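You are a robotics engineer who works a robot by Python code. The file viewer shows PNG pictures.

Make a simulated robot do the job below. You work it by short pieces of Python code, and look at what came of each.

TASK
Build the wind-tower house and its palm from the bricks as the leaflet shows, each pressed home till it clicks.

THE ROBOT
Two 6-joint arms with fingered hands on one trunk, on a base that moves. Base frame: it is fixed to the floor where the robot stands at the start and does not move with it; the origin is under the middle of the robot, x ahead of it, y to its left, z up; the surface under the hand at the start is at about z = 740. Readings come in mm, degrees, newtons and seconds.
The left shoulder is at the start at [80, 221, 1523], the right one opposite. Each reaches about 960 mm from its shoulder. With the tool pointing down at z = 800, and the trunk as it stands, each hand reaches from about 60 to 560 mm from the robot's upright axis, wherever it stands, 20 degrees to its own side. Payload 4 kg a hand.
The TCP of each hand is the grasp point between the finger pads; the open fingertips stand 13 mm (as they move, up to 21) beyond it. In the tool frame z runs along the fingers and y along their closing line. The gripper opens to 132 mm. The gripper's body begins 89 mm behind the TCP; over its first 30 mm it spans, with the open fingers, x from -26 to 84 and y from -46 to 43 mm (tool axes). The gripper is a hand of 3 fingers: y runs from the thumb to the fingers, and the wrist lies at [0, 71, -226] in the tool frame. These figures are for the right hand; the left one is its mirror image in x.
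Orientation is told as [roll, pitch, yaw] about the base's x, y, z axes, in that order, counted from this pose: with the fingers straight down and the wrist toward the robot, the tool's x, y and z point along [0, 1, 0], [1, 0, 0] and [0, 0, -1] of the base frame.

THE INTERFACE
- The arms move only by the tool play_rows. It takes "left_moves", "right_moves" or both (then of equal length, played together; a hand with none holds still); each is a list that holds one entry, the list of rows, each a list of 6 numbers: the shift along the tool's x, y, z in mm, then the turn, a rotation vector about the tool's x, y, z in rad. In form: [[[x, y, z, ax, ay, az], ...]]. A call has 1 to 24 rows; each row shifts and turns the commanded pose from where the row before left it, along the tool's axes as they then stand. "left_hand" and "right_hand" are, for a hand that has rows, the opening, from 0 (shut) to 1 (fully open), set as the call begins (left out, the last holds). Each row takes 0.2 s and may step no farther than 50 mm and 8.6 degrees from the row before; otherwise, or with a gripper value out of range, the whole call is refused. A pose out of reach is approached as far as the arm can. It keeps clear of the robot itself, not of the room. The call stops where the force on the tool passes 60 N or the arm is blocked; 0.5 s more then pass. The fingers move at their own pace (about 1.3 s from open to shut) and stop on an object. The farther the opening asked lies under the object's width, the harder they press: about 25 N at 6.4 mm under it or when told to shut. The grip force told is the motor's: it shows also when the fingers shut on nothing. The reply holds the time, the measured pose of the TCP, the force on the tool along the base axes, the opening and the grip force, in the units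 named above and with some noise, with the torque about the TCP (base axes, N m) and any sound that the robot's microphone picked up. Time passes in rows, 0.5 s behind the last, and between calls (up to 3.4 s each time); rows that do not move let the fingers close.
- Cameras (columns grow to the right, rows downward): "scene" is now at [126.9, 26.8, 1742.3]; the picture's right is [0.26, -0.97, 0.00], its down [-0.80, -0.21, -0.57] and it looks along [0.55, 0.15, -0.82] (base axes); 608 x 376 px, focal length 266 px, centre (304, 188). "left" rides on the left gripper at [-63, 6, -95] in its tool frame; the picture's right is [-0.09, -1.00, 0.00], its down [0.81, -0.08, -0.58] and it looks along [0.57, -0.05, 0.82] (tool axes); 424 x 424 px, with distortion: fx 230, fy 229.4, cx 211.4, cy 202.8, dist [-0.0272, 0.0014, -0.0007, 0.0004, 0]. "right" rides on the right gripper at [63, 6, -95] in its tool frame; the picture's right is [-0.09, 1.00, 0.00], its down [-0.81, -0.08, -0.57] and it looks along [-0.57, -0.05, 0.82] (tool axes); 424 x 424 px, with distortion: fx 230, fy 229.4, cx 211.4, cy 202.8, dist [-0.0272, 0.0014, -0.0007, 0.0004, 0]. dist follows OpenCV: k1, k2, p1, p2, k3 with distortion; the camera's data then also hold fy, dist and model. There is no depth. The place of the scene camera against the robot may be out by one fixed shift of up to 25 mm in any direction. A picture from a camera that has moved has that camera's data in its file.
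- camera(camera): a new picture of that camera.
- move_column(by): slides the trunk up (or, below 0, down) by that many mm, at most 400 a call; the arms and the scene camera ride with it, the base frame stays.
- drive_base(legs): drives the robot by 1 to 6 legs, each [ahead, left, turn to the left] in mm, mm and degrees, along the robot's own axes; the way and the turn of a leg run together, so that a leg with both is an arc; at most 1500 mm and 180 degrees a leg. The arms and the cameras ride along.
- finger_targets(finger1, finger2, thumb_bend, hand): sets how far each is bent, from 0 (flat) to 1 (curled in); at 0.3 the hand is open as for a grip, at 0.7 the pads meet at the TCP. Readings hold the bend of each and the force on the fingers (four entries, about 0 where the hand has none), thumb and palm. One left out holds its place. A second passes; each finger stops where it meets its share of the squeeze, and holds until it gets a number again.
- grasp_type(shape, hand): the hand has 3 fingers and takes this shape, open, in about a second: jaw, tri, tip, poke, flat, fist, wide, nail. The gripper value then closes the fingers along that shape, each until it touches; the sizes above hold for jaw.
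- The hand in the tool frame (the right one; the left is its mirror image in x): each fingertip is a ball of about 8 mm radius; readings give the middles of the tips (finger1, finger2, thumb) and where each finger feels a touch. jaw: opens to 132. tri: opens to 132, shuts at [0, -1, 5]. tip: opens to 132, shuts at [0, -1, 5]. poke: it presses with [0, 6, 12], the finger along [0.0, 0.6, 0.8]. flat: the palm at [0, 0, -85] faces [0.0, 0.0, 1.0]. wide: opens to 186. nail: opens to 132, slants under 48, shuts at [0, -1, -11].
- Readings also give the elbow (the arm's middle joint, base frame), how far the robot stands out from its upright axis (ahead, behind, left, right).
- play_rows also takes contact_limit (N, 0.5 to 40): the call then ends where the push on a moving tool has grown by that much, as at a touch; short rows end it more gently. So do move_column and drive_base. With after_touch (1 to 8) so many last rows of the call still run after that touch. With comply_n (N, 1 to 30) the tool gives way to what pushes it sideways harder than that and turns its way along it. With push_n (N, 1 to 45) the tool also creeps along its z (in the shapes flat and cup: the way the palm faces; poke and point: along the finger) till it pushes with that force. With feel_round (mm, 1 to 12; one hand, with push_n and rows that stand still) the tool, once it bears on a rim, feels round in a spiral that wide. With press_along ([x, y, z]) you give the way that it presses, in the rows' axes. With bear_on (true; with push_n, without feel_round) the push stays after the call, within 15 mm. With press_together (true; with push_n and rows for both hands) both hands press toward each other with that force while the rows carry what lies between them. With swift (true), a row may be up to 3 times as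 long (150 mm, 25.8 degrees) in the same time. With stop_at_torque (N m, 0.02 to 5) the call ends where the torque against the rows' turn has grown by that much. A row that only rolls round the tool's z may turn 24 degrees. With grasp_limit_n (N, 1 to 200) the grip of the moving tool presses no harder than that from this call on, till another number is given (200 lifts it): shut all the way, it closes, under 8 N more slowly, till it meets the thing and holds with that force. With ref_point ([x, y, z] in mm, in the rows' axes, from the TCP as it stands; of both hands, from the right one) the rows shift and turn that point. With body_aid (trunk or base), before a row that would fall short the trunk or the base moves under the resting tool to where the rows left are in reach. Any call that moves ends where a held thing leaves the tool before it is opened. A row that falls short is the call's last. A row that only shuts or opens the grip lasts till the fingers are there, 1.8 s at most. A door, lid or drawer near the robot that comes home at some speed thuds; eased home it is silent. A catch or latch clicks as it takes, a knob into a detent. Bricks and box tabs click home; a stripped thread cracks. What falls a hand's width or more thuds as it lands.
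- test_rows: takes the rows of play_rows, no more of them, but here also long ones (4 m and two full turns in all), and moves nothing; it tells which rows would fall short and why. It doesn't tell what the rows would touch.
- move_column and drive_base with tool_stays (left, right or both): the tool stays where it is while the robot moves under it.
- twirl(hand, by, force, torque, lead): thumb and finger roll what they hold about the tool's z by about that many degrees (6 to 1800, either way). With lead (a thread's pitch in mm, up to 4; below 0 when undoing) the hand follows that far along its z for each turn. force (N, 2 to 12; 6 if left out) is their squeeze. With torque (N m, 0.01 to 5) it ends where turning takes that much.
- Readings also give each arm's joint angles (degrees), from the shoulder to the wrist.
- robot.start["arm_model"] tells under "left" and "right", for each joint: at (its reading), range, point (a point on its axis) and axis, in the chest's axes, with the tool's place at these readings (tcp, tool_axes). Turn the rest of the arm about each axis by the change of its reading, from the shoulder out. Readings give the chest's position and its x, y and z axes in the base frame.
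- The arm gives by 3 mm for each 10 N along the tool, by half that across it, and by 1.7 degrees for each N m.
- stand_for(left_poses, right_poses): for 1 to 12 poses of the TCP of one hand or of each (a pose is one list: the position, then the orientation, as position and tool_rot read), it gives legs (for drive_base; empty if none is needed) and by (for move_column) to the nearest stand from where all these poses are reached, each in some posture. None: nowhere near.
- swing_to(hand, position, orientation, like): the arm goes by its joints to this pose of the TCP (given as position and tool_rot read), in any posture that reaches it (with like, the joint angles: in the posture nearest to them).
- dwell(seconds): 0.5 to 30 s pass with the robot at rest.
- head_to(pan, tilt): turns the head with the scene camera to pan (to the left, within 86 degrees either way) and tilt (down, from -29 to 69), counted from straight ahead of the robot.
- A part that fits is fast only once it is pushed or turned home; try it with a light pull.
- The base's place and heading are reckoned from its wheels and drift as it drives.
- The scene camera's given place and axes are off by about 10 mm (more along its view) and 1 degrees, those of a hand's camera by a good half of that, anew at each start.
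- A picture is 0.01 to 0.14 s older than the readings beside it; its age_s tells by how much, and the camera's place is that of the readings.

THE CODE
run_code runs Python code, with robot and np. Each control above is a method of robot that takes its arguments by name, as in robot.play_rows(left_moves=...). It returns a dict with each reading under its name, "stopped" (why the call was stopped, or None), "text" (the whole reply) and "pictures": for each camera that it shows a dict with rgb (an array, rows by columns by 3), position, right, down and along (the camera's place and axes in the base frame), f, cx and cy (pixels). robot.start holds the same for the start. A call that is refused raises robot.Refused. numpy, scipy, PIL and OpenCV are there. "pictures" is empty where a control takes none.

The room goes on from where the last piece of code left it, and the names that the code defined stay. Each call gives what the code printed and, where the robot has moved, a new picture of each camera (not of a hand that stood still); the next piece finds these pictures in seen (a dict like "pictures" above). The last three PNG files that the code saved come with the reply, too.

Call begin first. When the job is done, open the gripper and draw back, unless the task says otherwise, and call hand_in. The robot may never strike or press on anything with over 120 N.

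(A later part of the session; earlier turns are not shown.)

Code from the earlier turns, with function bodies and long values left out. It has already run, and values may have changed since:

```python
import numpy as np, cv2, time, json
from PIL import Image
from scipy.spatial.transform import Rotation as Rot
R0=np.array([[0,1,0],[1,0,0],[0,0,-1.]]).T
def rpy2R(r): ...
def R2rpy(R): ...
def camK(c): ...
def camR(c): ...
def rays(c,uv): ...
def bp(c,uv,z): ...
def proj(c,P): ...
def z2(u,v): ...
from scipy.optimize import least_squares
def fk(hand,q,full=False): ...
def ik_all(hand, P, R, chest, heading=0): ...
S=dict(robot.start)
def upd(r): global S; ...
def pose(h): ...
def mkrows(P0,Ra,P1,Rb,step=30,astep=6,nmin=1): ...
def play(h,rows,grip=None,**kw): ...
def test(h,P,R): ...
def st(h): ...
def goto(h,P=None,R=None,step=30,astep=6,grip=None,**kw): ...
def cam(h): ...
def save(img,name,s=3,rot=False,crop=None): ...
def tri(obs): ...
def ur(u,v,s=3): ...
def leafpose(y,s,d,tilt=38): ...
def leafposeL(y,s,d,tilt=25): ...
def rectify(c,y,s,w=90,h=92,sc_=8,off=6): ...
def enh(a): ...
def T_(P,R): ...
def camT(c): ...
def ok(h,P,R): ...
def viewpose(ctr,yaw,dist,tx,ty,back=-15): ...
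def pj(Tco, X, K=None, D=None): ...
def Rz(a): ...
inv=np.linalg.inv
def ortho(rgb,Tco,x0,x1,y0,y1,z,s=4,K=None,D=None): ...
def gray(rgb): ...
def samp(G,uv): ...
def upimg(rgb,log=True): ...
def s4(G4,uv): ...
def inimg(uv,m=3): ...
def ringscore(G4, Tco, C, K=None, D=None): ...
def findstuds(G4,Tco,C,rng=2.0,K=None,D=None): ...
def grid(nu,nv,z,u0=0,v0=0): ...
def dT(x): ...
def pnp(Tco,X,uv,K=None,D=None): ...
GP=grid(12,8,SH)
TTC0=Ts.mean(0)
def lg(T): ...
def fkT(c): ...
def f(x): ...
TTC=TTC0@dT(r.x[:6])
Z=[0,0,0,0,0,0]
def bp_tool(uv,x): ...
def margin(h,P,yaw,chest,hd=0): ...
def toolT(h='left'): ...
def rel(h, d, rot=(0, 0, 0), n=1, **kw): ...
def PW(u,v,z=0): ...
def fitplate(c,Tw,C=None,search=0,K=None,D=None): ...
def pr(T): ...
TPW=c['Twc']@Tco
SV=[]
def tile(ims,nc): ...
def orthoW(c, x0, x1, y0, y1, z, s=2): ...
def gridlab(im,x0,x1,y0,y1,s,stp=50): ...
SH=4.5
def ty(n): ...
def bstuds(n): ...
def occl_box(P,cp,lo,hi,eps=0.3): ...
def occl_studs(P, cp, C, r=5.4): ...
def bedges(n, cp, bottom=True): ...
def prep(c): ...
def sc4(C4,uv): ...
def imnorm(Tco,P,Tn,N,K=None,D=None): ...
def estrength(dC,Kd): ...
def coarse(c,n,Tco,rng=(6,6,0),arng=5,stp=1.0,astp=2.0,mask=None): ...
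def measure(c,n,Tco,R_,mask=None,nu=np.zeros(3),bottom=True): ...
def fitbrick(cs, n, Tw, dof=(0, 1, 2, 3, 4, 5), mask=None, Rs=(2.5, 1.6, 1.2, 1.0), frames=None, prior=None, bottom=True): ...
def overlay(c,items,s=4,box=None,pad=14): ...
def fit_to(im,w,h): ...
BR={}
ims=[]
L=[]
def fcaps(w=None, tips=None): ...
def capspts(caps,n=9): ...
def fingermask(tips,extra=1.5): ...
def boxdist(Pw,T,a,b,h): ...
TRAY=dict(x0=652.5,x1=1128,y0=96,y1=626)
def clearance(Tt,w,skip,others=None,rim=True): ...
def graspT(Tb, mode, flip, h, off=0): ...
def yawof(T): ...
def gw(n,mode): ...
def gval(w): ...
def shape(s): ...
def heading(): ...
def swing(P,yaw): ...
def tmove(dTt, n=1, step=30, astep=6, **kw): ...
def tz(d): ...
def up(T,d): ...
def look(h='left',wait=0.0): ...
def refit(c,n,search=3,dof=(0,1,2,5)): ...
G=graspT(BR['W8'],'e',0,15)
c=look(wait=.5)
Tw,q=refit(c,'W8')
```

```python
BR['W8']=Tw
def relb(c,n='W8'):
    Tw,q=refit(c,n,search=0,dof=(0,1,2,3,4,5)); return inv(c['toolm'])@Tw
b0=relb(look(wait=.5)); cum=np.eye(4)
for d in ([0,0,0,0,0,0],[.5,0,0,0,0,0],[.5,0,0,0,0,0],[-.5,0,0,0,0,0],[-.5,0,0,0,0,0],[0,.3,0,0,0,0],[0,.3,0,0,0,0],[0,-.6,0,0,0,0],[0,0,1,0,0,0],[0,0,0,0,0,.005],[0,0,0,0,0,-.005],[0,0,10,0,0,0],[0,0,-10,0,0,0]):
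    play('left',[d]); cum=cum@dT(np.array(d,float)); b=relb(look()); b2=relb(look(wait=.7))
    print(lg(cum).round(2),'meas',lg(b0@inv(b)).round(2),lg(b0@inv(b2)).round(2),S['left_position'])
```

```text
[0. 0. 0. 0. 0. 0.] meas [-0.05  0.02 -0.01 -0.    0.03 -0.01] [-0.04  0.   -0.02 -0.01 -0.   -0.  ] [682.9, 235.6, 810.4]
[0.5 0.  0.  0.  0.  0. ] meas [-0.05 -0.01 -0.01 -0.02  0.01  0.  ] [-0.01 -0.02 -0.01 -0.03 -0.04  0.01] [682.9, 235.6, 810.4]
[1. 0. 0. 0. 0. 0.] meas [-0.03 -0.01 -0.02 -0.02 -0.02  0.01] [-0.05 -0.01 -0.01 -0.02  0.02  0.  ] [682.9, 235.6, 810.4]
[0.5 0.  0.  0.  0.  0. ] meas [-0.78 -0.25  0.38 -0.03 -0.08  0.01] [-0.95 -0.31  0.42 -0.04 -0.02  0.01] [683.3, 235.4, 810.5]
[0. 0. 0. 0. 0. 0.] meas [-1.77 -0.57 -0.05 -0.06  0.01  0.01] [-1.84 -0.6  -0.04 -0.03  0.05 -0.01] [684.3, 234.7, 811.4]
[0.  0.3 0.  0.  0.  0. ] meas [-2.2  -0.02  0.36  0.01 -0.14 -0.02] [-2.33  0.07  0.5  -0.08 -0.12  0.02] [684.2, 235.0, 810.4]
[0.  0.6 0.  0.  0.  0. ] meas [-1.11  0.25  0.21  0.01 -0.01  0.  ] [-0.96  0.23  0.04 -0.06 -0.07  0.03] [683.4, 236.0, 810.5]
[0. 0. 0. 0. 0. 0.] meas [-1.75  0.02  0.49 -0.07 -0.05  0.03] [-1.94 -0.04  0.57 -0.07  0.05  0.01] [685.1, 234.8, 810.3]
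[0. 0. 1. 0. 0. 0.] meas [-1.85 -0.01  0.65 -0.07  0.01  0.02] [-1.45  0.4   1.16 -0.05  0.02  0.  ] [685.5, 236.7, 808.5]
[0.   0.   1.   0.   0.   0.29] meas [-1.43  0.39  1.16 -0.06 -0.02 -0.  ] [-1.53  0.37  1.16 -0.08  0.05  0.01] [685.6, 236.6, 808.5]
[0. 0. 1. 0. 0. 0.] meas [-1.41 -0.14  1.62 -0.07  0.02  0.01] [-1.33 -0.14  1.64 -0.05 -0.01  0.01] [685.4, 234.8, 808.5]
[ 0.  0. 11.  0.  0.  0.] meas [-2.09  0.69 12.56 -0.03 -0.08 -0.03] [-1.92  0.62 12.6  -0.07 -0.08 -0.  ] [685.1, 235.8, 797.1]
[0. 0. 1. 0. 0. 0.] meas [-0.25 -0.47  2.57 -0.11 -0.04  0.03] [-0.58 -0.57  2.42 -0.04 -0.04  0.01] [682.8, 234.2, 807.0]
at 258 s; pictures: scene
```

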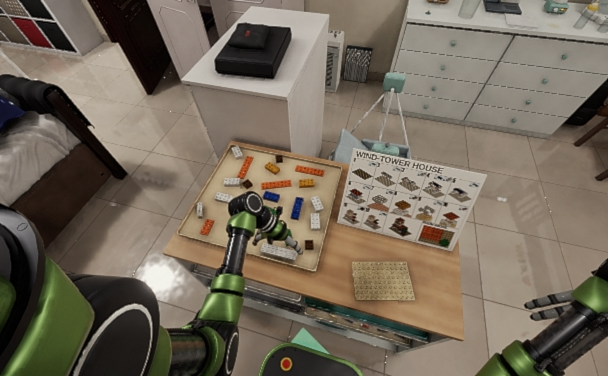

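```python
def trial(seq,**kw):
    global cum
    prev=relb(look())
    for d,n in seq:
        d=np.array(d,float); play('left',[list(d/n)]*n,**kw); cum=cum@dT(d); b=relb(look(wait=.5))
        print(d[:3],n,'step',lg(prev@inv(b)).round(2),'err',(lg(b0@inv(b))-lg(cum)).round(2)[:3],S['left_position'],S['chest position'],S['left_joint angles']); prev=b
zz=lambda a:[0,0,a,0,0,0]; xx=lambda a:[a,0,0,0,0,0]; yy=lambda a:[0,a,0,0,0,0]
trial([(zz(2),2)]*5+[(zz(-10),3)]+[(zz(1),1)]*4+[(xx(1),1)]*4+[(xx(-4),4)]+[(yy(1),1)]*3+[(yy(-3),3)]+[(zz(-4),2)])
```

```text
[0. 0. 2.] 2 step [-0.72  0.79  1.73 -0.01 -0.05 -0.  ] err [-1.29  0.21  1.14] [684.8, 236.0, 806.3] [234.9, 7.8, 1431.0] [12.0, -0.5, 0.0, 93.0, 39.9, -99.1, 82.8]
[0. 0. 2.] 2 step [ 0.05 -0.58  1.57  0.04  0.08 -0.02] err [-1.25 -0.36  0.72] [685.3, 235.1, 805.3] [234.9, 7.8, 1431.0] [11.9, -0.6, 0.0, 92.7, 39.8, -98.8, 82.7]
[0. 0. 2.] 2 step [-0.55 -0.01  2.28 -0.05 -0.08  0.05] err [-1.8  -0.37  0.99] [684.9, 236.1, 800.9] [235.0, 7.8, 1431.0] [11.9, -0.4, 0.0, 92.2, 39.8, -98.5, 82.5]
[0. 0. 2.] 2 step [ 0.57  0.92  1.86  0.02 -0.03 -0.02] err [-1.24  0.55  0.85] [684.6, 235.4, 799.0] [235.0, 7.8, 1431.0] [12.0, -0.5, 0.0, 91.9, 39.8, -98.4, 82.2]
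[0. 0. 2.] 2 step [-1.93 -0.46  2.07  0.08  0.05 -0.07] err [-3.17  0.1   0.93] [686.3, 235.7, 797.1] [235.0, 7.8, 1431.0] [11.9, -0.2, 0.0, 91.3, 39.7, -98.0, 82.0]
[  0.   0. -10.] 3 step [  1.12   0.23 -10.23  -0.06   0.16   0.04] err [-2.03  0.33  0.69] [685.0, 235.5, 808.8] [235.0, 7.8, 1431.0] [12.0, -0.5, 0.0, 93.3, 39.9, -99.4, 83.1]
[0. 0. 1.] 1 step [-0.15  0.28  0.96  0.04 -0.11 -0.  ] err [-2.19  0.61  0.66] [684.8, 236.8, 808.2] [234.9, 7.8, 1431.0] [12.0, -0.4, 0.0, 93.1, 39.9, -99.3, 83.0]
[0. 0. 1.] 1 step [ 0.13  0.32  1.68 -0.03 -0.09  0.02] err [-2.06  0.92  1.34] [684.4, 236.6, 806.6] [235.0, 7.8, 1431.0] [12.0, -0.4, 0.0, 92.8, 39.9, -99.1, 82.7]
[0. 0. 1.] 1 step [ 0.16 -0.51  0.54  0.04  0.01 -0.02] err [-1.89  0.41  0.88] [684.9, 235.9, 805.2] [235.0, 7.8, 1431.0] [12.0, -0.4, 0.0, 92.7, 39.8, -99.0, 82.7]
[0. 0. 1.] 1 step [ 0.5  -0.08  1.1   0.    0.    0.01] err [-1.4   0.33  0.98] [684.0, 236.3, 803.4] [234.9, 7.8, 1431.0] [12.0, -0.5, 0.0, 92.6, 39.8, -98.8, 82.6]
[1. 0. 0.] 1 step [ 0.03  0.03 -0.02  0.01 -0.02 -0.02] err [-2.37  0.36  0.95] [684.0, 236.3, 803.5] [235.0, 7.8, 1431.0] [12.0, -0.5, 0.0, 92.6, 39.8, -98.9, 82.6]
[1. 0. 0.] 1 step [ 1.28  0.15  0.47 -0.04  0.06  0.02] err [-2.09  0.51  1.43] [683.7, 236.4, 802.9] [235.0, 7.8, 1431.0] [12.0, -0.7, 0.0, 92.8, 39.8, -98.8, 82.5]
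[1. 0. 0.] 1 step [ 1.35  0.17  0.52 -0.01 -0.02 -0.  ] err [-1.74  0.67  1.95] [681.2, 235.2, 802.7] [235.0, 7.8, 1431.0] [12.1, -0.9, 0.0, 92.9, 39.8, -98.8, 82.4]
[1. 0. 0.] 1 step [ 1.42  0.21 -0.48  0.01 -0.08  0.01] err [-1.32  0.89  1.47] [681.3, 236.5, 802.9] [235.0, 7.8, 1431.0] [12.2, -1.1, 0.0, 93.2, 39.8, -98.9, 82.4]
[-4.  0.  0.] 4 step [-4.35 -0.58  0.02  0.03  0.01 -0.02] err [-1.67  0.31  1.48] [684.5, 234.7, 804.2] [234.9, 7.8, 1431.0] [12.0, -0.5, 0.0, 92.5, 39.8, -98.8, 82.6]
[0. 1. 0.] 1 step [ 0.08 -0.05  0.06  0.01  0.02 -0.02] err [-1.59 -0.74  1.54] [684.5, 234.7, 804.1] [235.0, 7.8, 1431.0] [12.0, -0.5, 0.0, 92.5, 39.8, -98.8, 82.6]
[0. 1. 0.] 1 step [ 0.16  1.76  0.03 -0.03  0.    0.02] err [-1.42  0.01  1.57] [684.6, 238.1, 804.4] [235.0, 7.8, 1431.0] [12.2, -0.4, 0.0, 92.5, 39.8, -98.9, 82.4]
[0. 1. 0.] 1 step [-1.2   1.27 -0.11 -0.02  0.08 -0.  ] err [-2.62  0.28  1.45] [686.1, 238.8, 802.9] [235.0, 7.8, 1431.0] [12.4, -0.2, 0.0, 92.2, 39.8, -99.0, 82.2]
[ 0. -3.  0.] 3 step [ 1.08 -3.15  1.1   0.01 -0.08  0.01] err [-1.54  0.13  2.55] [685.0, 235.0, 803.9] [234.9, 7.8, 1431.0] [11.9, -0.5, 0.0, 92.3, 39.8, -98.6, 82.5]
[ 0.  0. -4.] 2 step [-0.3   0.36 -5.   -0.06  0.07  0.03] err [-1.84  0.48  1.55] [685.4, 235.7, 807.9] [234.9, 7.8, 1431.0] [12.0, -0.5, 0.0, 93.2, 39.9, -99.3, 83.0]
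at 281 s; pictures: scene
```

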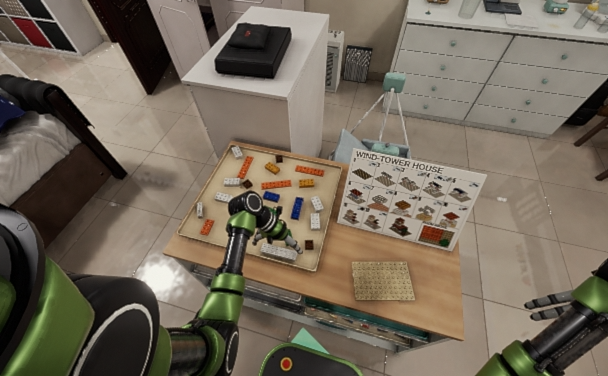

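```python
prev=relb(look())
for by in (-2,-2,-1,-5,10,-3,-0.5):
    r=upd(robot.move_column(by=by)) if by!=-5 else upd(robot.move_column(by=by,contact_limit=5)); b=relb(look(wait=.5)); print(by,lg(prev@inv(b)).round(2),S['chest position'],S['left_position']); prev=b
r=play('left',[Z],push_n=1.5); st('left'); c=look(wait=.5); Tw,q=refit(c,'W8',search=3,dof=(0,1,2,3,4,5)); b=inv(c['toolm'])@Tw; print(lg(prev@inv(b)).round(2),q); print(r['text'][:200])
```

```text
-2 [ 0.41 -0.49  1.75 -0.02 -0.14  0.01] [235.0, 7.8, 1431.0] [684.9, 235.1, 805.7]
-2 [-0.43  0.04  2.32  0.05  0.08 -0.01] [233.9, 8.6, 1426.5] [684.3, 236.7, 804.4]
-1 [ 0.49  0.5   0.54  0.03 -0.04 -0.01] [233.8, 8.6, 1426.5] [685.2, 236.4, 802.8]
-5 [-0.37  0.14  5.68 -0.09  0.03  0.02] [234.5, 7.5, 1422.8] [684.0, 236.3, 797.4]
10 [  0.28  -0.06 -10.76   0.04   0.05  -0.02] [234.4, 8.5, 1430.4] [684.7, 235.1, 808.1]
-3 [-0.7  -0.18  3.57  0.08 -0.07 -0.01] [234.6, 8.1, 1427.8] [684.1, 236.3, 804.2]
-0.5 [ 0.4   0.36  0.54 -0.07  0.02  0.03] [234.6, 8.1, 1427.8] [684.9, 236.8, 804.2]
left P [684.9, 236.7, 804.2] rot [-0.1, 0.2, 90.6] F [0.7, -0.3, 0.4] w 142.0 gf 0.1 q [12, 0, 0, 93, 40, -99, 83] stop None
[-0.01 -0.03 -0.02 -0.02 -0.03  0.02] {'n': 751, 'N': 792, 'mad': 0.2, 'inl': 0.87, 'nu': [-0.07, -0.06, -0.05]}
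time_s: 290.1
left_position: [684.9, 236.7, 804.2]
left_tool_rot: [-0.1, 0.2, 90.6]
left_wrist_force: [0.7, -0.3, 0.4]
left_ft_torque: [0.01, -0.01, 0.01]
left_grip_width: 142.0
left_gripper_force: 0.
at 291 s; pictures: scene, right, left
```

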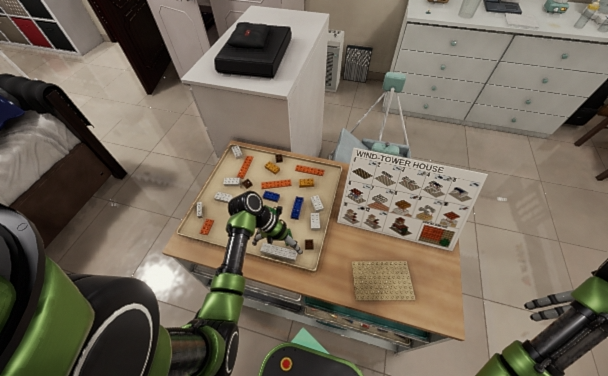

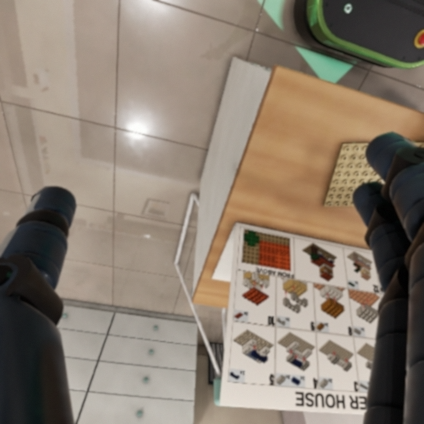

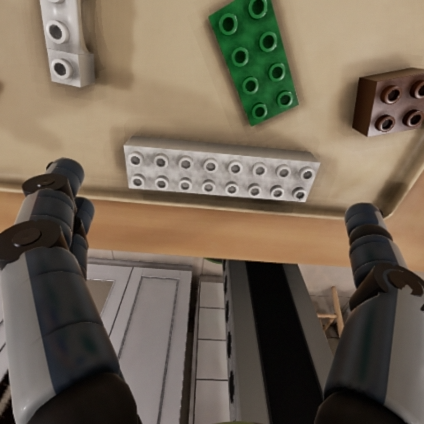

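```python
def relb(c,n='W8',search=3):
    Tw,q=refit(c,n,search=search,dof=(0,1,2,3,4,5)); return inv(c['toolm'])@Tw
prev=relb(look())
for k in (2,3,3,4):
    r=play('left',[Z]*k,push_n=2); b=relb(look(wait=.5)); print(k,lg(prev@inv(b)).round(2),S['left_position'],r['stopped']); prev=b
    if S['left_position'][2]<775: break
```

```text
2 [ 0.52 -0.02  2.1   0.07  0.03 -0.05] [683.6, 235.7, 801.6] None
3 [-0.   -0.56  1.7  -0.02 -0.   -0.01] [684.4, 236.1, 799.5] None
3 [-0.58  0.15  1.99  0.04  0.06 -0.03] [684.8, 236.0, 798.6] None
4 [-0.37  0.26  3.1   0.   -0.09 -0.  ] [684.8, 235.1, 795.4] None
at 296 s; pictures: scene, left
```

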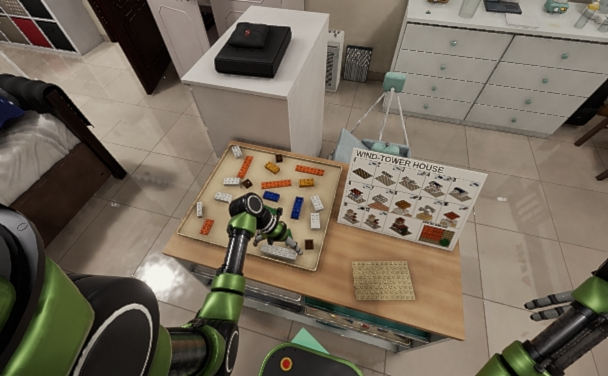

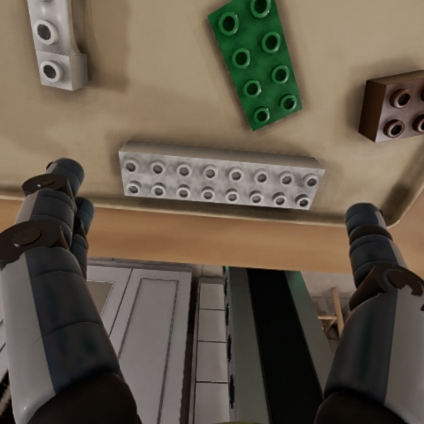

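```python
def scaleT(T,g): 
    d=lg(T); d[3:]=np.radians(d[3:]); return dT(d*g)
def level(T):
    a=np.degrees(np.arctan2(T[1,0],T[0,0])); return T_(T[:3,3],Rz(a))
def approach(n,mode,flip,h,off=0,hs=(30,22,14,7,0),verbose=True):
    # stepwise way down with a running mean of the seen error
    cur=None
    for k,hh in enumerate(hs):
        c=look(wait=.5); Tw,q=refit(c,n,search=3 if k else 5); BR[n]=Tw
        G=graspT(Tw,mode,flip,h,off)
        if cur is None: D=inv(c['toolm'])@up(G,hh)
        else:
            E=inv(c['toolm'])@up(G,cur); D=scaleT(E,1/(k+1))@tz(cur-hh)
            if verbose: print('  err',lg(E).round(2),q['inl'])
        r=tmove(D,step=8,contact_limit=4); cur=hh
        if r['stopped']: print('STOP',r['stopped']); return False
    c=look(wait=.5); Tw,q=refit(c,n,search=2); BR[n]=Tw; print('  at grasp',lg(inv(c['toolm'])@graspT(Tw,mode,flip,h,off)).round(2),q['inl'])
    return True
def inhand(c,n,Ttb,search=2,dof=(0,1,2,3,4,5)):
    Tco=inv(TTC)@Ttb
    if search: Tco,s_=coarse(c,n,Tco,rng=(search,search,search),arng=2,mask=c['fm'])
    return fitbrick(c,n,TTC@Tco,dof=dof,mask=c['fm'],frames=[TTC])
def hb(Ttb,mode):
    # brick in the hand, against the ideal grip: position and turn in tool axes
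    R=Ttb[:3,:3]; best=min((Rot.from_matrix(R@(Rz(a)@R0)).as_rotvec() for a in (0,90,180,270)),key=np.linalg.norm)
    return np.r_[Ttb[:3,3],np.degrees(best)].round(2)
okk=approach('W8','e',0,14.5,hs=(22,14,7,0))
if okk:
    r=play('left',[Z]*6,grip=gval(115),grasp_limit_n=25); st('left'); print(S['left_finger forces'],S['left_fingertips'])
    c=look(); TB,q=inhand(c,'W8',inv(graspT(np.eye(4),'e',0,14.5))); print(hb(TB,'e'),q)
    tmove(tz(-40),step=10); c=look(wait=.5); TB,q=inhand(c,'W8',TB); print(hb(TB,'e'),q); st('left')
    Image.fromarray(overlay(c,[('W8',inv(TTC)@TB)],s=4,pad=50)).save('a.png')
```

```text
err [ 0.81  0.29  1.02  0.4  -0.24 -0.07] 0.85
  err [-0.3  -1.51 -0.45  0.36 -0.28 -0.06] 0.83
  err [-0.93 -1.47  0.18 -0.02 -0.1   0.4 ] 0.82
  at grasp [-0.18  0.23  0.6  -0.07 -0.1   0.43] 0.77
left P [681.8, 234.0, 764.4] rot [0.1, 0.1, 91.1] F [0.3, -0.6, 0.4] w 116.4 gf 5.1 q [12, 0, 0, 86, 39, -94, 79] stop None
[1.8, 1.4, 0.0, 0.0, 3.5, 0.0] [[-11.8, 66.9, 5.3], [11.4, 66.9, 5.3], [0.6, -69.1, 2.4]]
[-0.01 -0.3  20.09 -0.11  0.38  0.4 ] {'n': 649, 'N': 704, 'mad': 0.25, 'inl': 0.84, 'nu': [-0.11, -0.07, -0.06]}
[ 0.13 -0.07 21.44 -0.38  0.68  0.36] {'n': 649, 'N': 693, 'mad': 0.22, 'inl': 0.85, 'nu': [-0.15, -0.08, -0.1]}
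left P [682.2, 232.8, 803.5] rot [0.1, 0.1, 90.6] F [-0.9, -0.3, -1.1] w 114.5 gf 2.3 q [12, -1, 0, 93, 40, -99, 83] stop None
at 306 s; pictures: scene, left, a.png
```

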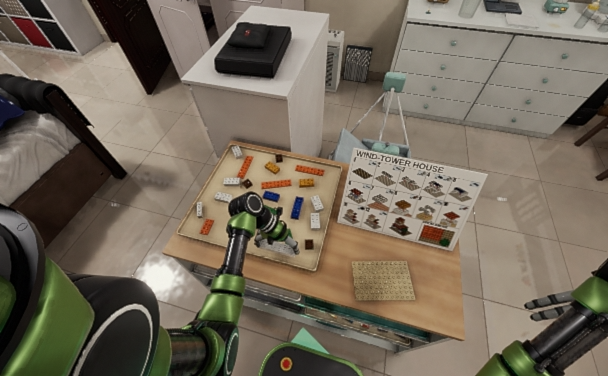

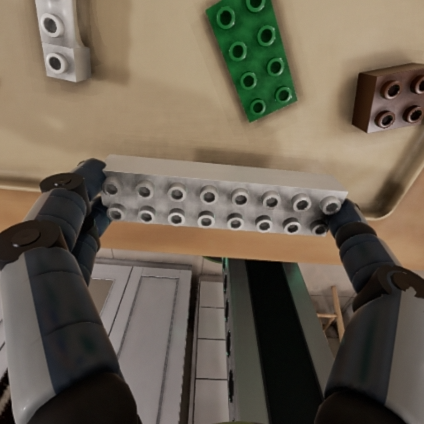

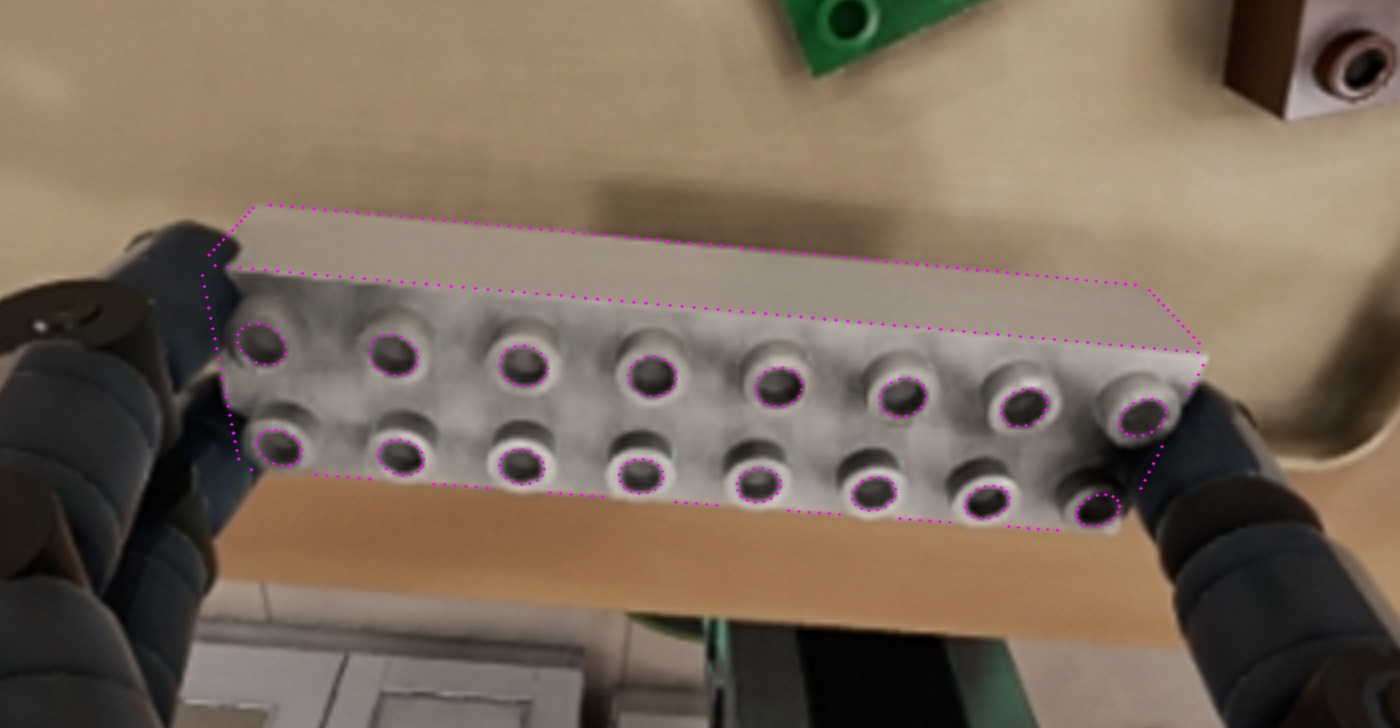

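```python
tmove(tz(35),step=10); 
def gs(tag=''):
    global TB
    c=look(); TB,q=inhand(c,HN,TB); print(tag,hb(TB,''),q['inl'],'w',S['left_grip_width'],'gf',S['left_gripper_force'],'ff',S['left_finger forces'],np.array(S['left_fingertips'])[:,1:].ravel(),'F',S['left_wrist_force']); return c
HN='W8'
gs('low'); upd(robot.dwell(seconds=3)); gs('3s'); print(S['text'])
```

```text
low [ 0.61 -0.34 21.3  -0.3   2.16  0.38] 0.81 w 114.9 gf 0.7 ff [1.3, 1.1, 0.0, 0.0, 2.5, 0.0] [ 66.7   5.5  67.4   3.9 -68.9   2.8] F [0.3, 0.0, 0.0]
3s [ 0.29  0.13 21.75 -0.26  1.11  0.33] 0.77 w 116.6 gf 4.2 ff [1.9, 1.8, 0.1, 0.0, 3.7, 0.0] [ 66.7   5.5  67.2   5.1 -68.1   4.3] F [-0.3, -1.1, -0.6]
time_s: 310.8
left_position: [683.1, 234.9, 769.2]
left_tool_rot: [0.1, 0.1, 90.6]
left_wrist_force: [-0.3, -1.1, -0.6]
left_mean force: [0.01, 0.07, -0.26]
left_ft_torque: [0.0, -0.01, 0.01]
left_grip_width: 116.6
left_gripper_force: 4.2
left_shape: wide
left_bend: [0.34, 0.34, 0.35]
left_finger forces: [1.9, 1.8, 0.1, 0.0, 3.7, 0.0]
left_fingertips: [[-11.7, 66.7, 5.5], [11.9, 67.2, 5.1], [1.0, -68.1, 4.3]]
left_touch: [[-11.6, 64.0, 5.7], [12.0, 63.8, 3.0], [0.2, -64.4, 3.6]]
left_joint angles: [11.8, 0.0, 0.0, 86.6, 39.3, -94.5, 79.2]
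left_elbow: [345.3, 240.4, 1052.2]
right_position: [631.4, -471.4, 1027.4]
right_tool_rot: [0.1, -0.1, 110.2]
right_wrist_force: [0.7, 0.4, 0.0]
right_mean force: [-0.02, 0.01, -0.04]
right_ft_torque: [0.03, 0.0, 0.0]
right_grip_width: 131.8
right_gripper_force: 0.1
right_shape: jaw
right_bend: [0.3, 0.3, 0.3]
right_finger forces: [0.1, 0.0, 0.1, 0.0, 0.0, 0.0]
right_fingertips: [[13.2, 74.2, 5.1], [-12.0, 74.3, 4.7], [-0.1, -75.0, 3.5]]
right_joint angles: [33.2, 4.8, 0.0, 126.3, -22.6, -96.6, -153.1]
right_elbow: [369.1, -248.7, 1058.8]
trunk travel left (down, up): [-680.0, 160.0]
robot x, y, heading: [231.7, 7.6, -0.1]
stands out: [540.0, 290.0, 358.0, 564.0]
chest position: [234.7, 8.1, 1427.8]
chest axes: [[1.0, -0.0014, -0.0018], [0.0014, 1.0, 0.0003], [0.0018, -0.0003, 1.0]]
head pan, tilt: [15.1, 55.3]
at 311 s; pictures: scene, left
```

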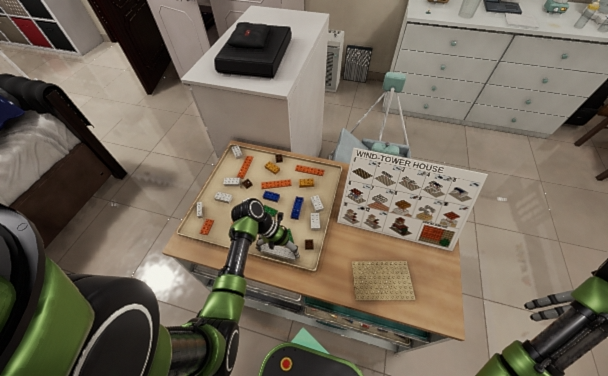

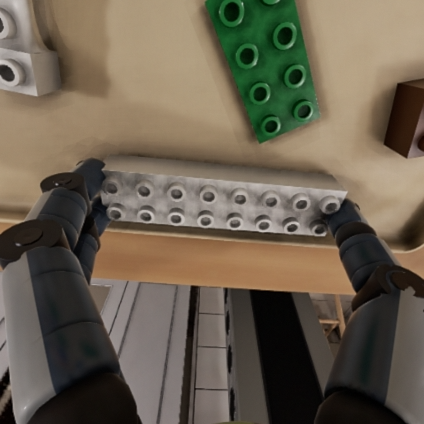

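```python
def gs(tag=''):
    global TB
    c=look(); TB,q=inhand(c,HN,TB); print(tag,hb(TB,''),q['inl'],'w',S['left_grip_width'],'gf',S['left_gripper_force'],'ff',S['left_finger forces'],np.array(S['left_fingertips'])[:,1:].ravel(),'touch',S.get('left_touch'),'F',S['left_wrist_force']); return c
ims=[]
for w in (111,107,100):
    play('left',[Z]*8,grip=gval(w)); c=gs(w); ims.append(overlay(c,[('W8',inv(TTC)@TB)],s=4,box=(50,130,390,260)))
Image.fromarray(np.vstack(ims)).save('a.png')
```

```text
111 [ 0.37  0.5  21.64 -0.3   1.36  0.35] 0.78 w 114.3 gf 10.8 ff [6.3, 6.6, 0.0, 0.0, 12.9, 0.0] [ 66.4   5.7  67.2   5.1 -67.    3.8] touch [[-12.8, 64.2, 4.6], [11.4, 64.5, 4.6], [1.0, -63.7, 2.4]] F [-0.8, -0.3, -0.3]
107 [ 0.43  0.95 21.58 -0.21  1.49  0.34] 0.81 w 113.2 gf 23.4 ff [13.0, 13.1, 0.0, 0.1, 26.1, 0.0] [ 66.4   5.7  65.9   5.2 -66.2   3.8] touch [[-12.1, 65.0, 5.3], [11.5, 64.9, 4.7], [-0.3, -63.0, 3.0]] F [0.2, 0.0, -0.1]
100 [ 0.39  0.92 21.53 -0.19  1.43  0.34] 0.8 w 112.7 gf 24.4 ff [13.5, 13.4, 0.0, 0.0, 27.0, 0.1] [ 66.4   5.7  65.9   5.2 -66.2   3.8] touch [[-12.0, 63.7, 4.8], [12.0, 65.0, 4.9], [-0.1, -62.1, 2.9]] F [0.2, -0.9, -0.4]
at 316 s; pictures: scene, left, a.png
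```

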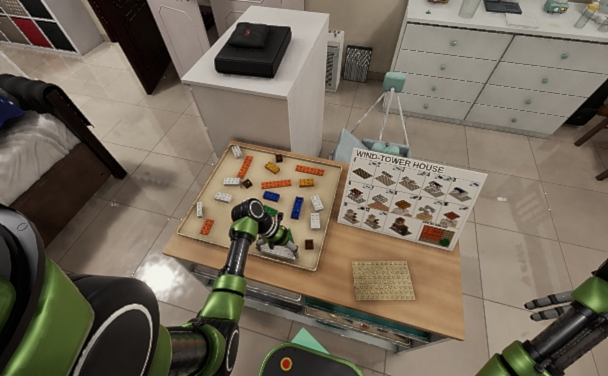

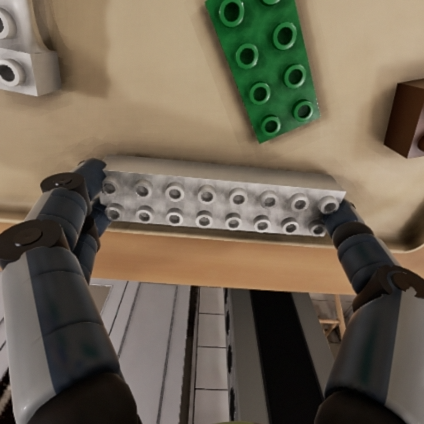

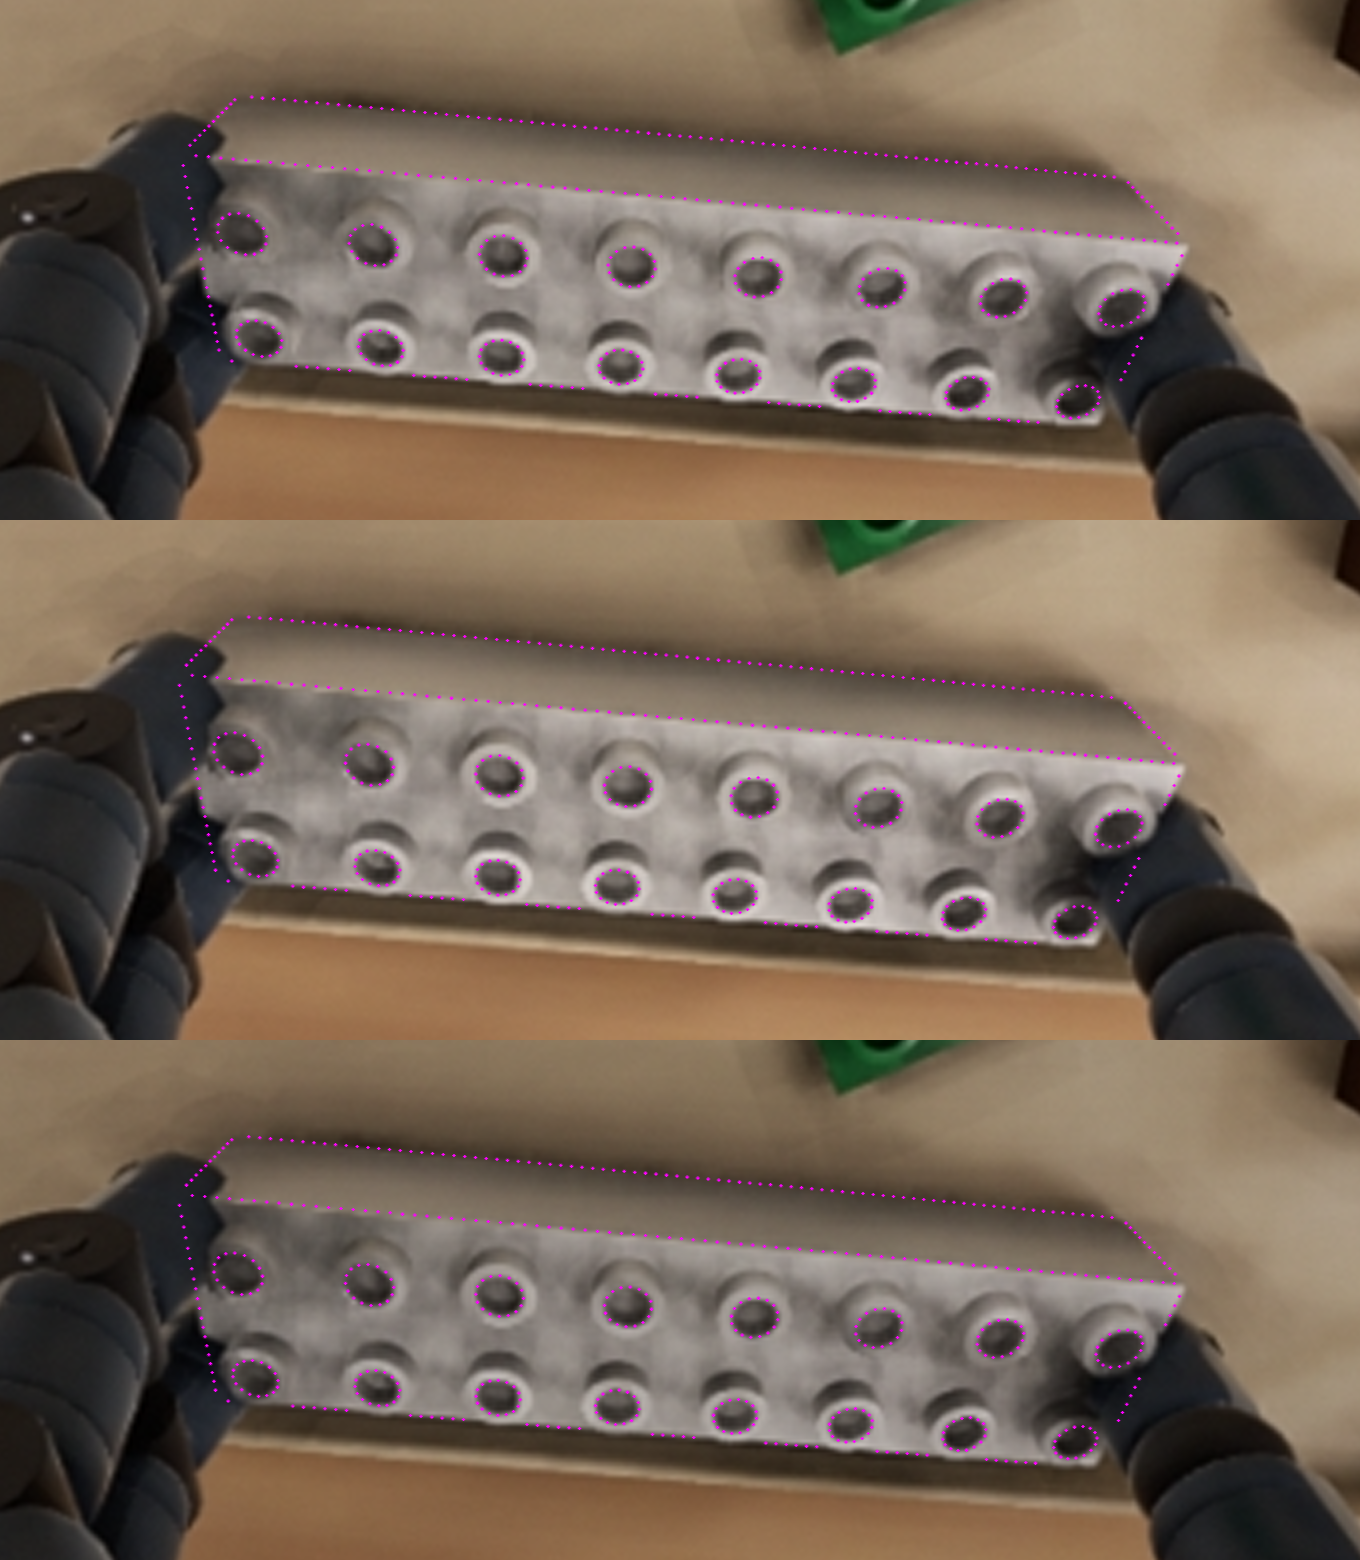

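```python
def slot(u0,u1,v0,v1,z): return T_([(u0+u1)*8,(v0+v1)*8,z],Rz(0 if u1-u0>=v1-v0 else 90))
BUILT=[]   # (name, pose in the plate frame)
def sboxes():
    out=[]
    for n,T in BUILT:
        a,b,h=ty(n); e=np.abs(T[:3,:3]@[a*8,b*8,0]); out.append((T[:3,3]-e,T[:3,3]+e+[0,0,h]))
    return out
def sstuds():
    C=[GP]+[bstuds(n)@T[:3,:3].T+T[:3,3] for n,T in BUILT]; C=np.vstack(C); k=np.ones(len(C),bool)
    for lo,hi in sboxes(): k&=~((C[:,0]>lo[0])&(C[:,0]<hi[0])&(C[:,1]>lo[1])&(C[:,1]<hi[1])&(C[:,2]>lo[2])&(C[:,2]<hi[2]))
    return C[k]
TH16=np.linspace(0,2*np.pi,16,endpoint=False); E16=np.stack([np.cos(TH16),np.sin(TH16),0*TH16],-1)
def smask(c,Tcp,P,held=None):
    cp=inv(Tcp)[:3,3]; m=c['fm'](Tcp,P)
    for lo,hi in sboxes():
        m|=occl_box(P,cp,lo-[1,1,0],hi+[1,1,0],0)&~((P[:,2]>hi[2]-.01)); m|=occl_box(P,cp,lo+[2.5,2.5,0],hi+[-2.5,-2.5,SH+.5],0)&(P[:,2]<hi[2]+1)
    if held is not None:
        n,Ttb=held; a,b,h=ty(n); Tbp=inv(Ttb)@TTC@Tcp; f=lambda X:X@Tbp[:3,:3].T+Tbp[:3,3]
        m|=occl_box(f(P),f(cp),[-a*8-1.5,-b*8-1.5,-.5],[a*8+1.5,b*8+1.5,h+SH],0)
    return m
def ssamples(c,Tcp,held):
    C=sstuds(); Q=C@Tcp[:3,:3].T+Tcp[:3,3]; C=C[(Q[:,2]>30)&(np.hypot(Q[:,0],Q[:,1])<1.4*Q[:,2])]; C=C[inimg(pj(Tcp,C),8)]
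    P=np.concatenate([C[:,None]+2.95*E16,C[:,None]+4.7*E16],1); bad=smask(c,Tcp,P.reshape(-1,3),held).reshape(len(C),32).any(1); C=C[~bad]; P=P[~bad].reshape(-1,3)
    N=np.tile(E16,(2*len(C),1)); Tn=np.stack([-N[:,1],N[:,0],N[:,2]],-1); Kd=np.tile(np.r_[[1]*16,[2]*16],len(C)).astype(int)
    return P,Tn,N,Kd,C
def meas2(c,Tco,P,Tn,N,Kd,R_,nu):
    C4=prep(c); uv,nn=imnorm(Tco,P+N*nu[Kd][:,None],Tn,N); d=np.arange(-R_-.5,R_+.51,.125)
    I=sc4(C4,uv[:,None]+nn[:,None]*d[None,:,None])**2
    dC=(I[:,8:]-I[:,:-8])/np.sqrt(I.mean((1,2)))[:,None,None]/2; dm=d[4:-4]; E=estrength(dC,Kd)
    j=(E*np.exp(-.5*(dm/R_)**2)).argmax(1); ii=np.arange(len(P))
    for _ in range(6):
        jl=np.clip(j-1,0,len(dm)-1); jr=np.clip(j+1,0,len(dm)-1)
        j=np.where(E[ii,jr]>E[ii,j],jr,np.where(E[ii,jl]>E[ii,j],jl,j))
    g=(j>0)&(j<len(dm)-1); m=E[ii,j]
    Wn=np.maximum(E-0.6*m[:,None],0)*(np.abs(dm[None]-dm[j][:,None])<1.2); off=(Wn*dm).sum(1)/(Wn.sum(1)+1e-9)
    return uv+nn*off[:,None],nn,np.tanh(m/1.2)*g*(m>0.25)*np.where(Kd==2,.5,1)
def fitstruct(c,Tw,held=None,search=3,arng=0,dof=(0,1,2,3,4,5)):
    Tcp=inv(c['Twc'])@Tw; P,Tn,N,Kd,C=ssamples(c,Tcp,held); C4=prep(c); Cm=T_([96,64,0],np.eye(3)); dof=list(dof)
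    if search:
        k=(np.arange(len(P))%2==0)&(Kd==1); g=np.arange(-search,search+.01,1.); O=np.array(np.meshgrid(g,g,[0])).reshape(3,-1).T; best=(-1,)
        for a in np.arange(-arng,arng+.01,.7):
            T=Tcp@Cm@T_([0,0,0],Rz(a))@inv(Cm); uv0,nn=imnorm(T,P[k],Tn[k],N[k]); uv=pj(T,P[k][:,None]+O[None])
            s=np.tanh(estrength(sc4(C4,uv+nn[:,None]*1.1)-sc4(C4,uv-nn[:,None]*1.1),Kd[k])/2).mean(0); j=s.argmax()
            if s[j]>best[0]: best=(s[j],T@T_(O[j],np.eye(3)))
        Tcp=best[1]; P,Tn,N,Kd,C=ssamples(c,Tcp,held)
    nu=np.zeros(3)
    for R_ in (2.5,1.6,1.1):
        uv,nn,w=meas2(c,Tcp,P,Tn,N,Kd,R_,nu)
        def TT(x): y=np.zeros(6); y[dof]=x[:len(dof)]; return Tcp@Cm@dT(y)@inv(Cm)
        f=lambda x:np.r_[((pj(TT(x),P+N*x[len(dof):][Kd][:,None])-uv)*nn).sum(1)*w,x[len(dof):]*3]
        r=least_squares(f,np.r_[np.zeros(len(dof)),nu],loss='cauchy',f_scale=.2*R_,x_scale=np.r_[np.array([1,1,1,.01,.01,.01])[dof],1,1,1]); Tcp=TT(r.x); nu=r.x[len(dof):]
    e=r.fun[:len(w)][w>.1]/w[w>.1]
    return c['Twc']@Tcp,dict(studs=len(C),mad=round(float(np.median(np.abs(e))*1.48),2),inl=round(float((np.abs(e)<.4).sum()/len(w)),2))
def sover(c,Tw,held=None,target=None,s=3,box=(0,0,424,424)):
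    im=cv2.resize(c['rgb'],None,fx=s,fy=s,interpolation=cv2.INTER_CUBIC); Tcp=inv(c['Twc'])@Tw
    def dots(uv,col,r=3):
        for q in uv:
            if np.isfinite(q).all() and np.abs(q).max()<2000: cv2.circle(im,tuple(int(round(a)) for a in ((q+.5)*s-.5)*4),r,col,-1,cv2.LINE_AA,2)
    def rect(x0,x1,y0,y1,z):
        a=np.linspace(x0,x1,int((x1-x0)/1.5)); b=np.linspace(y0,y1,int((y1-y0)/1.5))
        return np.vstack([np.c_[a,0*a+y0,0*a+z],np.c_[a,0*a+y1,0*a+z],np.c_[0*b+x0,b,0*b+z],np.c_[0*b+x1,b,0*b+z]])
    C=ssamples(c,Tcp,held)[4]; dots(pj(Tcp,C),(255,0,0),7); dots(pj(Tcp,rect(0,192,0,128,0)),(0,255,255))
    if held is not None:
        Tco=inv(TTC)@held[1]; P,Tn,N,Kd=bedges(held[0],inv(Tco)[:3,3]); dots(pj(Tco,P[Kd<2]),(255,0,255))
    if target is not None:
        a,b,h=ty(target[0]); dots(pj(Tcp@target[1],rect(-a*8,a*8,-b*8,b*8,0)),(0,255,0))
    return im[box[1]*s:box[3]*s,box[0]*s:box[2]*s]
def best_sym(n,Tw_target,Ttb,yaw):
    # the symmetric copy of the target that gives a tool yaw nearest to yaw
    a,b,h=ty(n); opts=[Tw_target@T_([0,0,0],Rz(k)) for k in ((0,90,180,270) if a==b else (0,180))]
    return min(opts,key=lambda T:abs((yawof(T@inv(Ttb))-yaw+180)%360-180))
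del BR['W8']
SL=slot(0,8,6,8,0); Tt=best_sym('W8',TPW@SL,TB,105); SL=inv(TPW)@Tt; G=Tt@inv(TB); print(pr(G),yawof(G))
rel('left',[0,0,90]); goto('left',up(G,90)[:3,3],G[:3,:3]); goto('left',up(G,50)[:3,3],G[:3,:3]); st('left')
c=gs(); Tw,q=fitstruct(c,TPW,(HN,TB),search=7,arng=1.4); print(pr(Tw),q,pr(TPW))
Image.fromarray(sover(c,Tw,(HN,TB),(HN,SL))).save('a.png')
```

```text
[ 723.51  -89.76  767.21 -179.78    1.44 -164.04] 105.95571719147509
left P [725.3, -89.0, 816.5] rot [-1.6, 0.2, 105.7] F [-0.7, 0.0, 0.3] w 112.7 gf 25.1 q [-33, 12, 0, 80, 28, -62, 131] stop None
 [ 0.04  0.99 21.54 -0.17  1.06  0.27] 0.86 w 112.7 gf 25.1 ff [13.5, 13.4, 0.1, 0.0, 27.0, 0.1] [ 66.4   5.7  65.9   5.2 -66.2   3.8] touch [[-12.5, 65.8, 5.3], [12.4, 64.3, 4.7], [-0.5, -62.9, 2.7]] F [-0.7, 0.0, 0.3]
[600.69 -55.22 745.52   0.15  -0.05 -74.21] {'studs': 36, 'mad': 0.26, 'inl': 0.9} [598.33 -57.42 745.63   0.01  -0.02 -74.38]
at 321 s; pictures: scene, left, a.png
```

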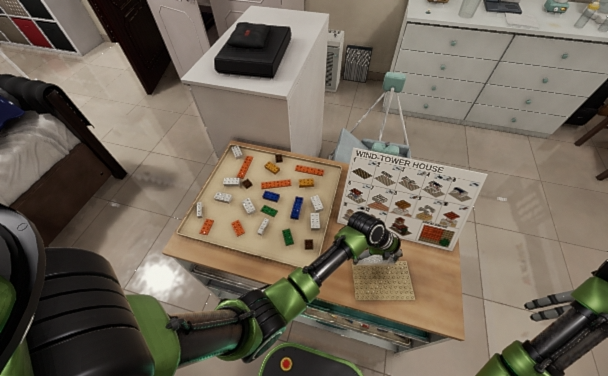

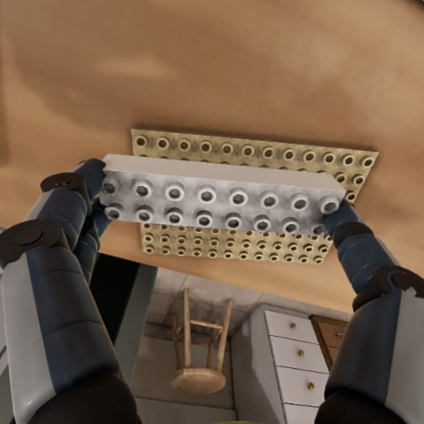

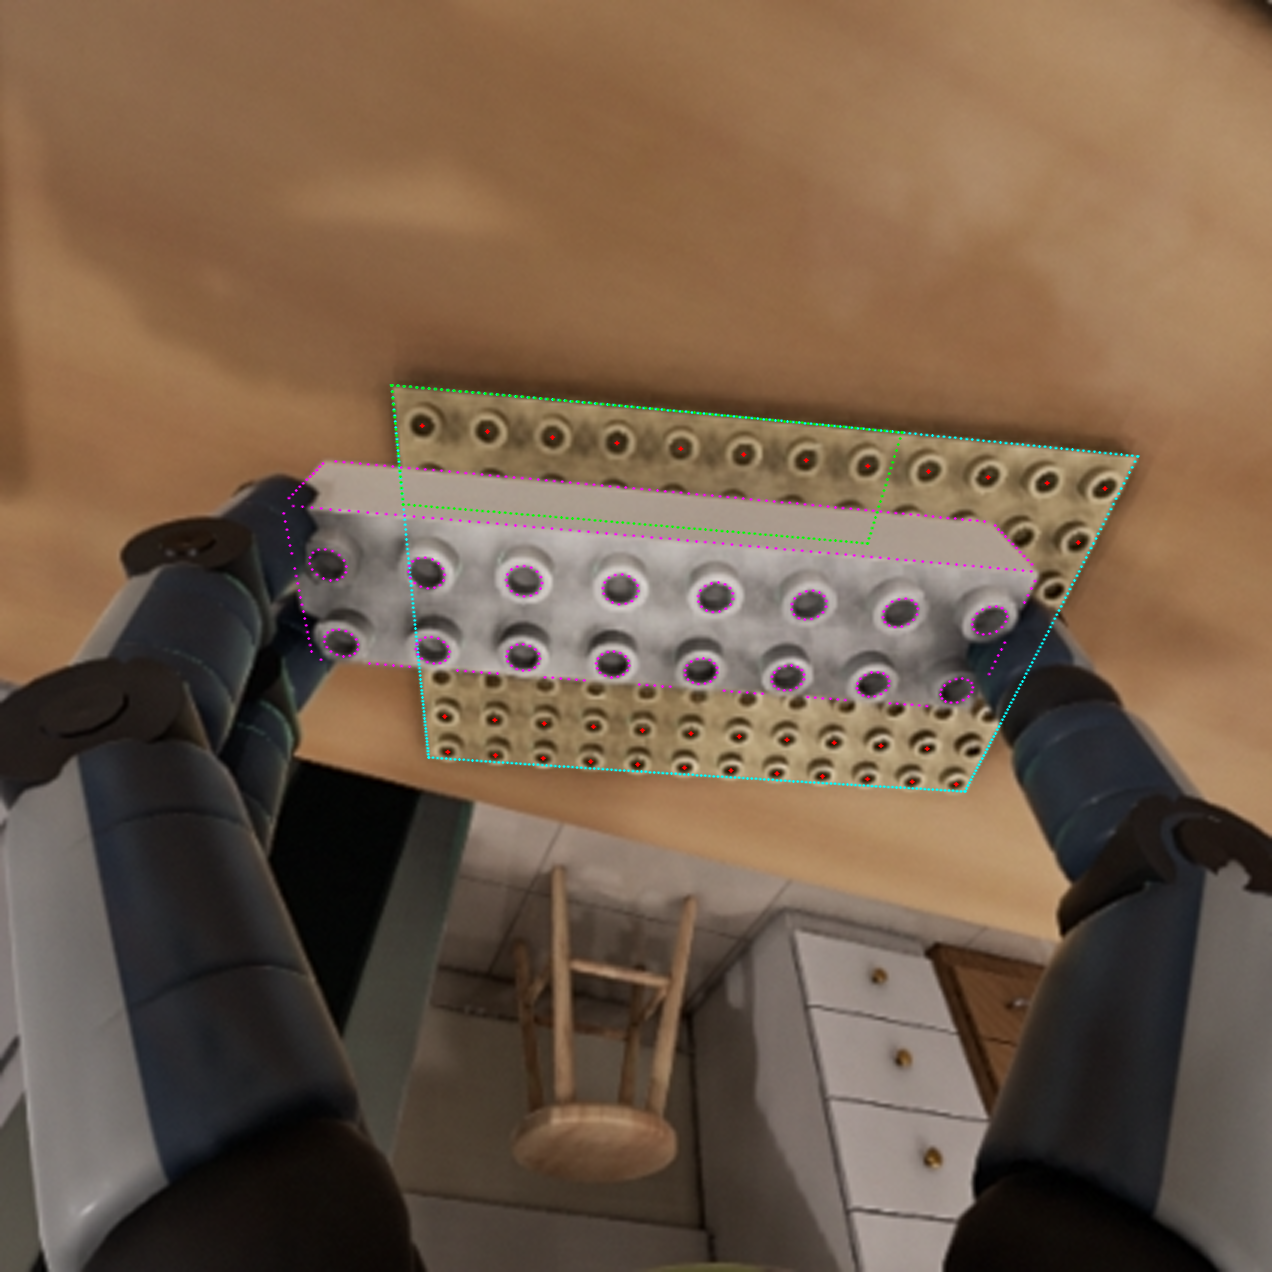

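```python
TPW=Tw
def state(search=2,wait=.5,bs=2,tag=None):
    # brick against its slot, in the plate's axes
    global TB,TPW,LC
    c=look(wait=wait); TB,q=inhand(c,HN,TB,search=bs); Tw,q2=fitstruct(c,TPW,(HN,TB),search=search); TPW=Tw; LC=c
    Bp=inv(Tw)@c['toolm']@TB; e=np.r_[Bp[:3,3]-SL[:3,3],np.degrees(Rot.from_matrix(Bp[:3,:3]@SL[:3,:3].T).as_rotvec())]
    if tag is not None: print(tag,'err',e.round(2),'hand',hb(TB,''),q['inl'],q2['studs'],q2['inl'],'F',S.get('left_mean force',S['left_wrist_force']))
    return e,c
def bmove(c,d,n=1,step=8,**kw):
    # shift (mm) and turn (deg) the held brick about its bottom centre, in the plate's axes
    Tw=c['toolm']; B=Tw@TB; Rp=TPW[:3,:3]; B2=T_(B[:3,3]+Rp@d[:3],Rot.from_rotvec(Rp@np.radians(d[3:])).as_matrix()@B[:3,:3])
    return tmove(inv(Tw)@B2@inv(TB),n=n,step=step,**kw)
def descend(hs=(30,22,16,12,9,7),bias=(0,0),k0=0):
    cur=None
    for k,hh in enumerate(hs):
        e,c=state(tag='  %s'%cur,search=3); e[:2]-=bias
        if cur is None: d=-e; d[2]+=hh
        else:
            e[2]-=cur; g=np.r_[[1/(k+1+k0)]*3,[max(1/(k+1+k0),.4)]*3]; d=-e*g; d[2]+=hh-cur
        r=bmove(c,d,contact_limit=4); cur=hh
        if r['stopped']: print('STOP',r['stopped']); break
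    return state(tag='  end %s'%cur)
e,c=descend()
Image.fromarray(sover(c,TPW,(HN,TB),(HN,SL),s=4,box=(50,110,424,320))).save('a.png')
```

```text
None err [ 1.57 -0.26 48.6   0.31 -0.   -0.34] hand [ 0.05  1.   21.53 -0.19  1.1   0.29] 0.86 36 0.89 F [0.28, -0.33, -0.6]
  30 err [ 0.59 -0.47 30.97  0.34  0.04  0.18] hand [ 0.06  0.98 21.53 -0.19  1.09  0.29] 0.88 35 0.92 F [0.39, -0.24, -0.06]
  22 err [ 0.65 -0.73 23.23 -0.25  0.15  0.14] hand [ 0.1   0.97 21.54 -0.16  1.16  0.3 ] 0.88 35 0.91 F [0.23, 0.24, -0.49]
  16 err [ 0.61 -1.15 16.67 -0.21  0.16  0.15] hand [ 0.07  0.98 21.55 -0.18  1.1   0.28] 0.88 47 0.92 F [0.26, 0.16, -0.15]
  12 err [ 0.28 -1.03 12.6   0.14  0.22 -0.32] hand [ 0.11  0.97 21.55 -0.17  1.2   0.29] 0.89 45 0.92 F [0.14, 0.37, -0.14]
  9 err [-0.48 -0.   10.95  0.01 -0.07  0.08] hand [ 0.13  0.97 21.54 -0.15  1.23  0.29] 0.9 45 0.91 F [-0.09, -0.25, 0.01]
  end 7 err [ 0.5  -0.37  8.19  0.06 -0.12  0.08] hand [ 0.1   0.97 21.54 -0.15  1.19  0.3 ] 0.89 45 0.94 F [-0.06, 0.03, -0.47]
at 331 s; pictures: scene, left, a.png
```

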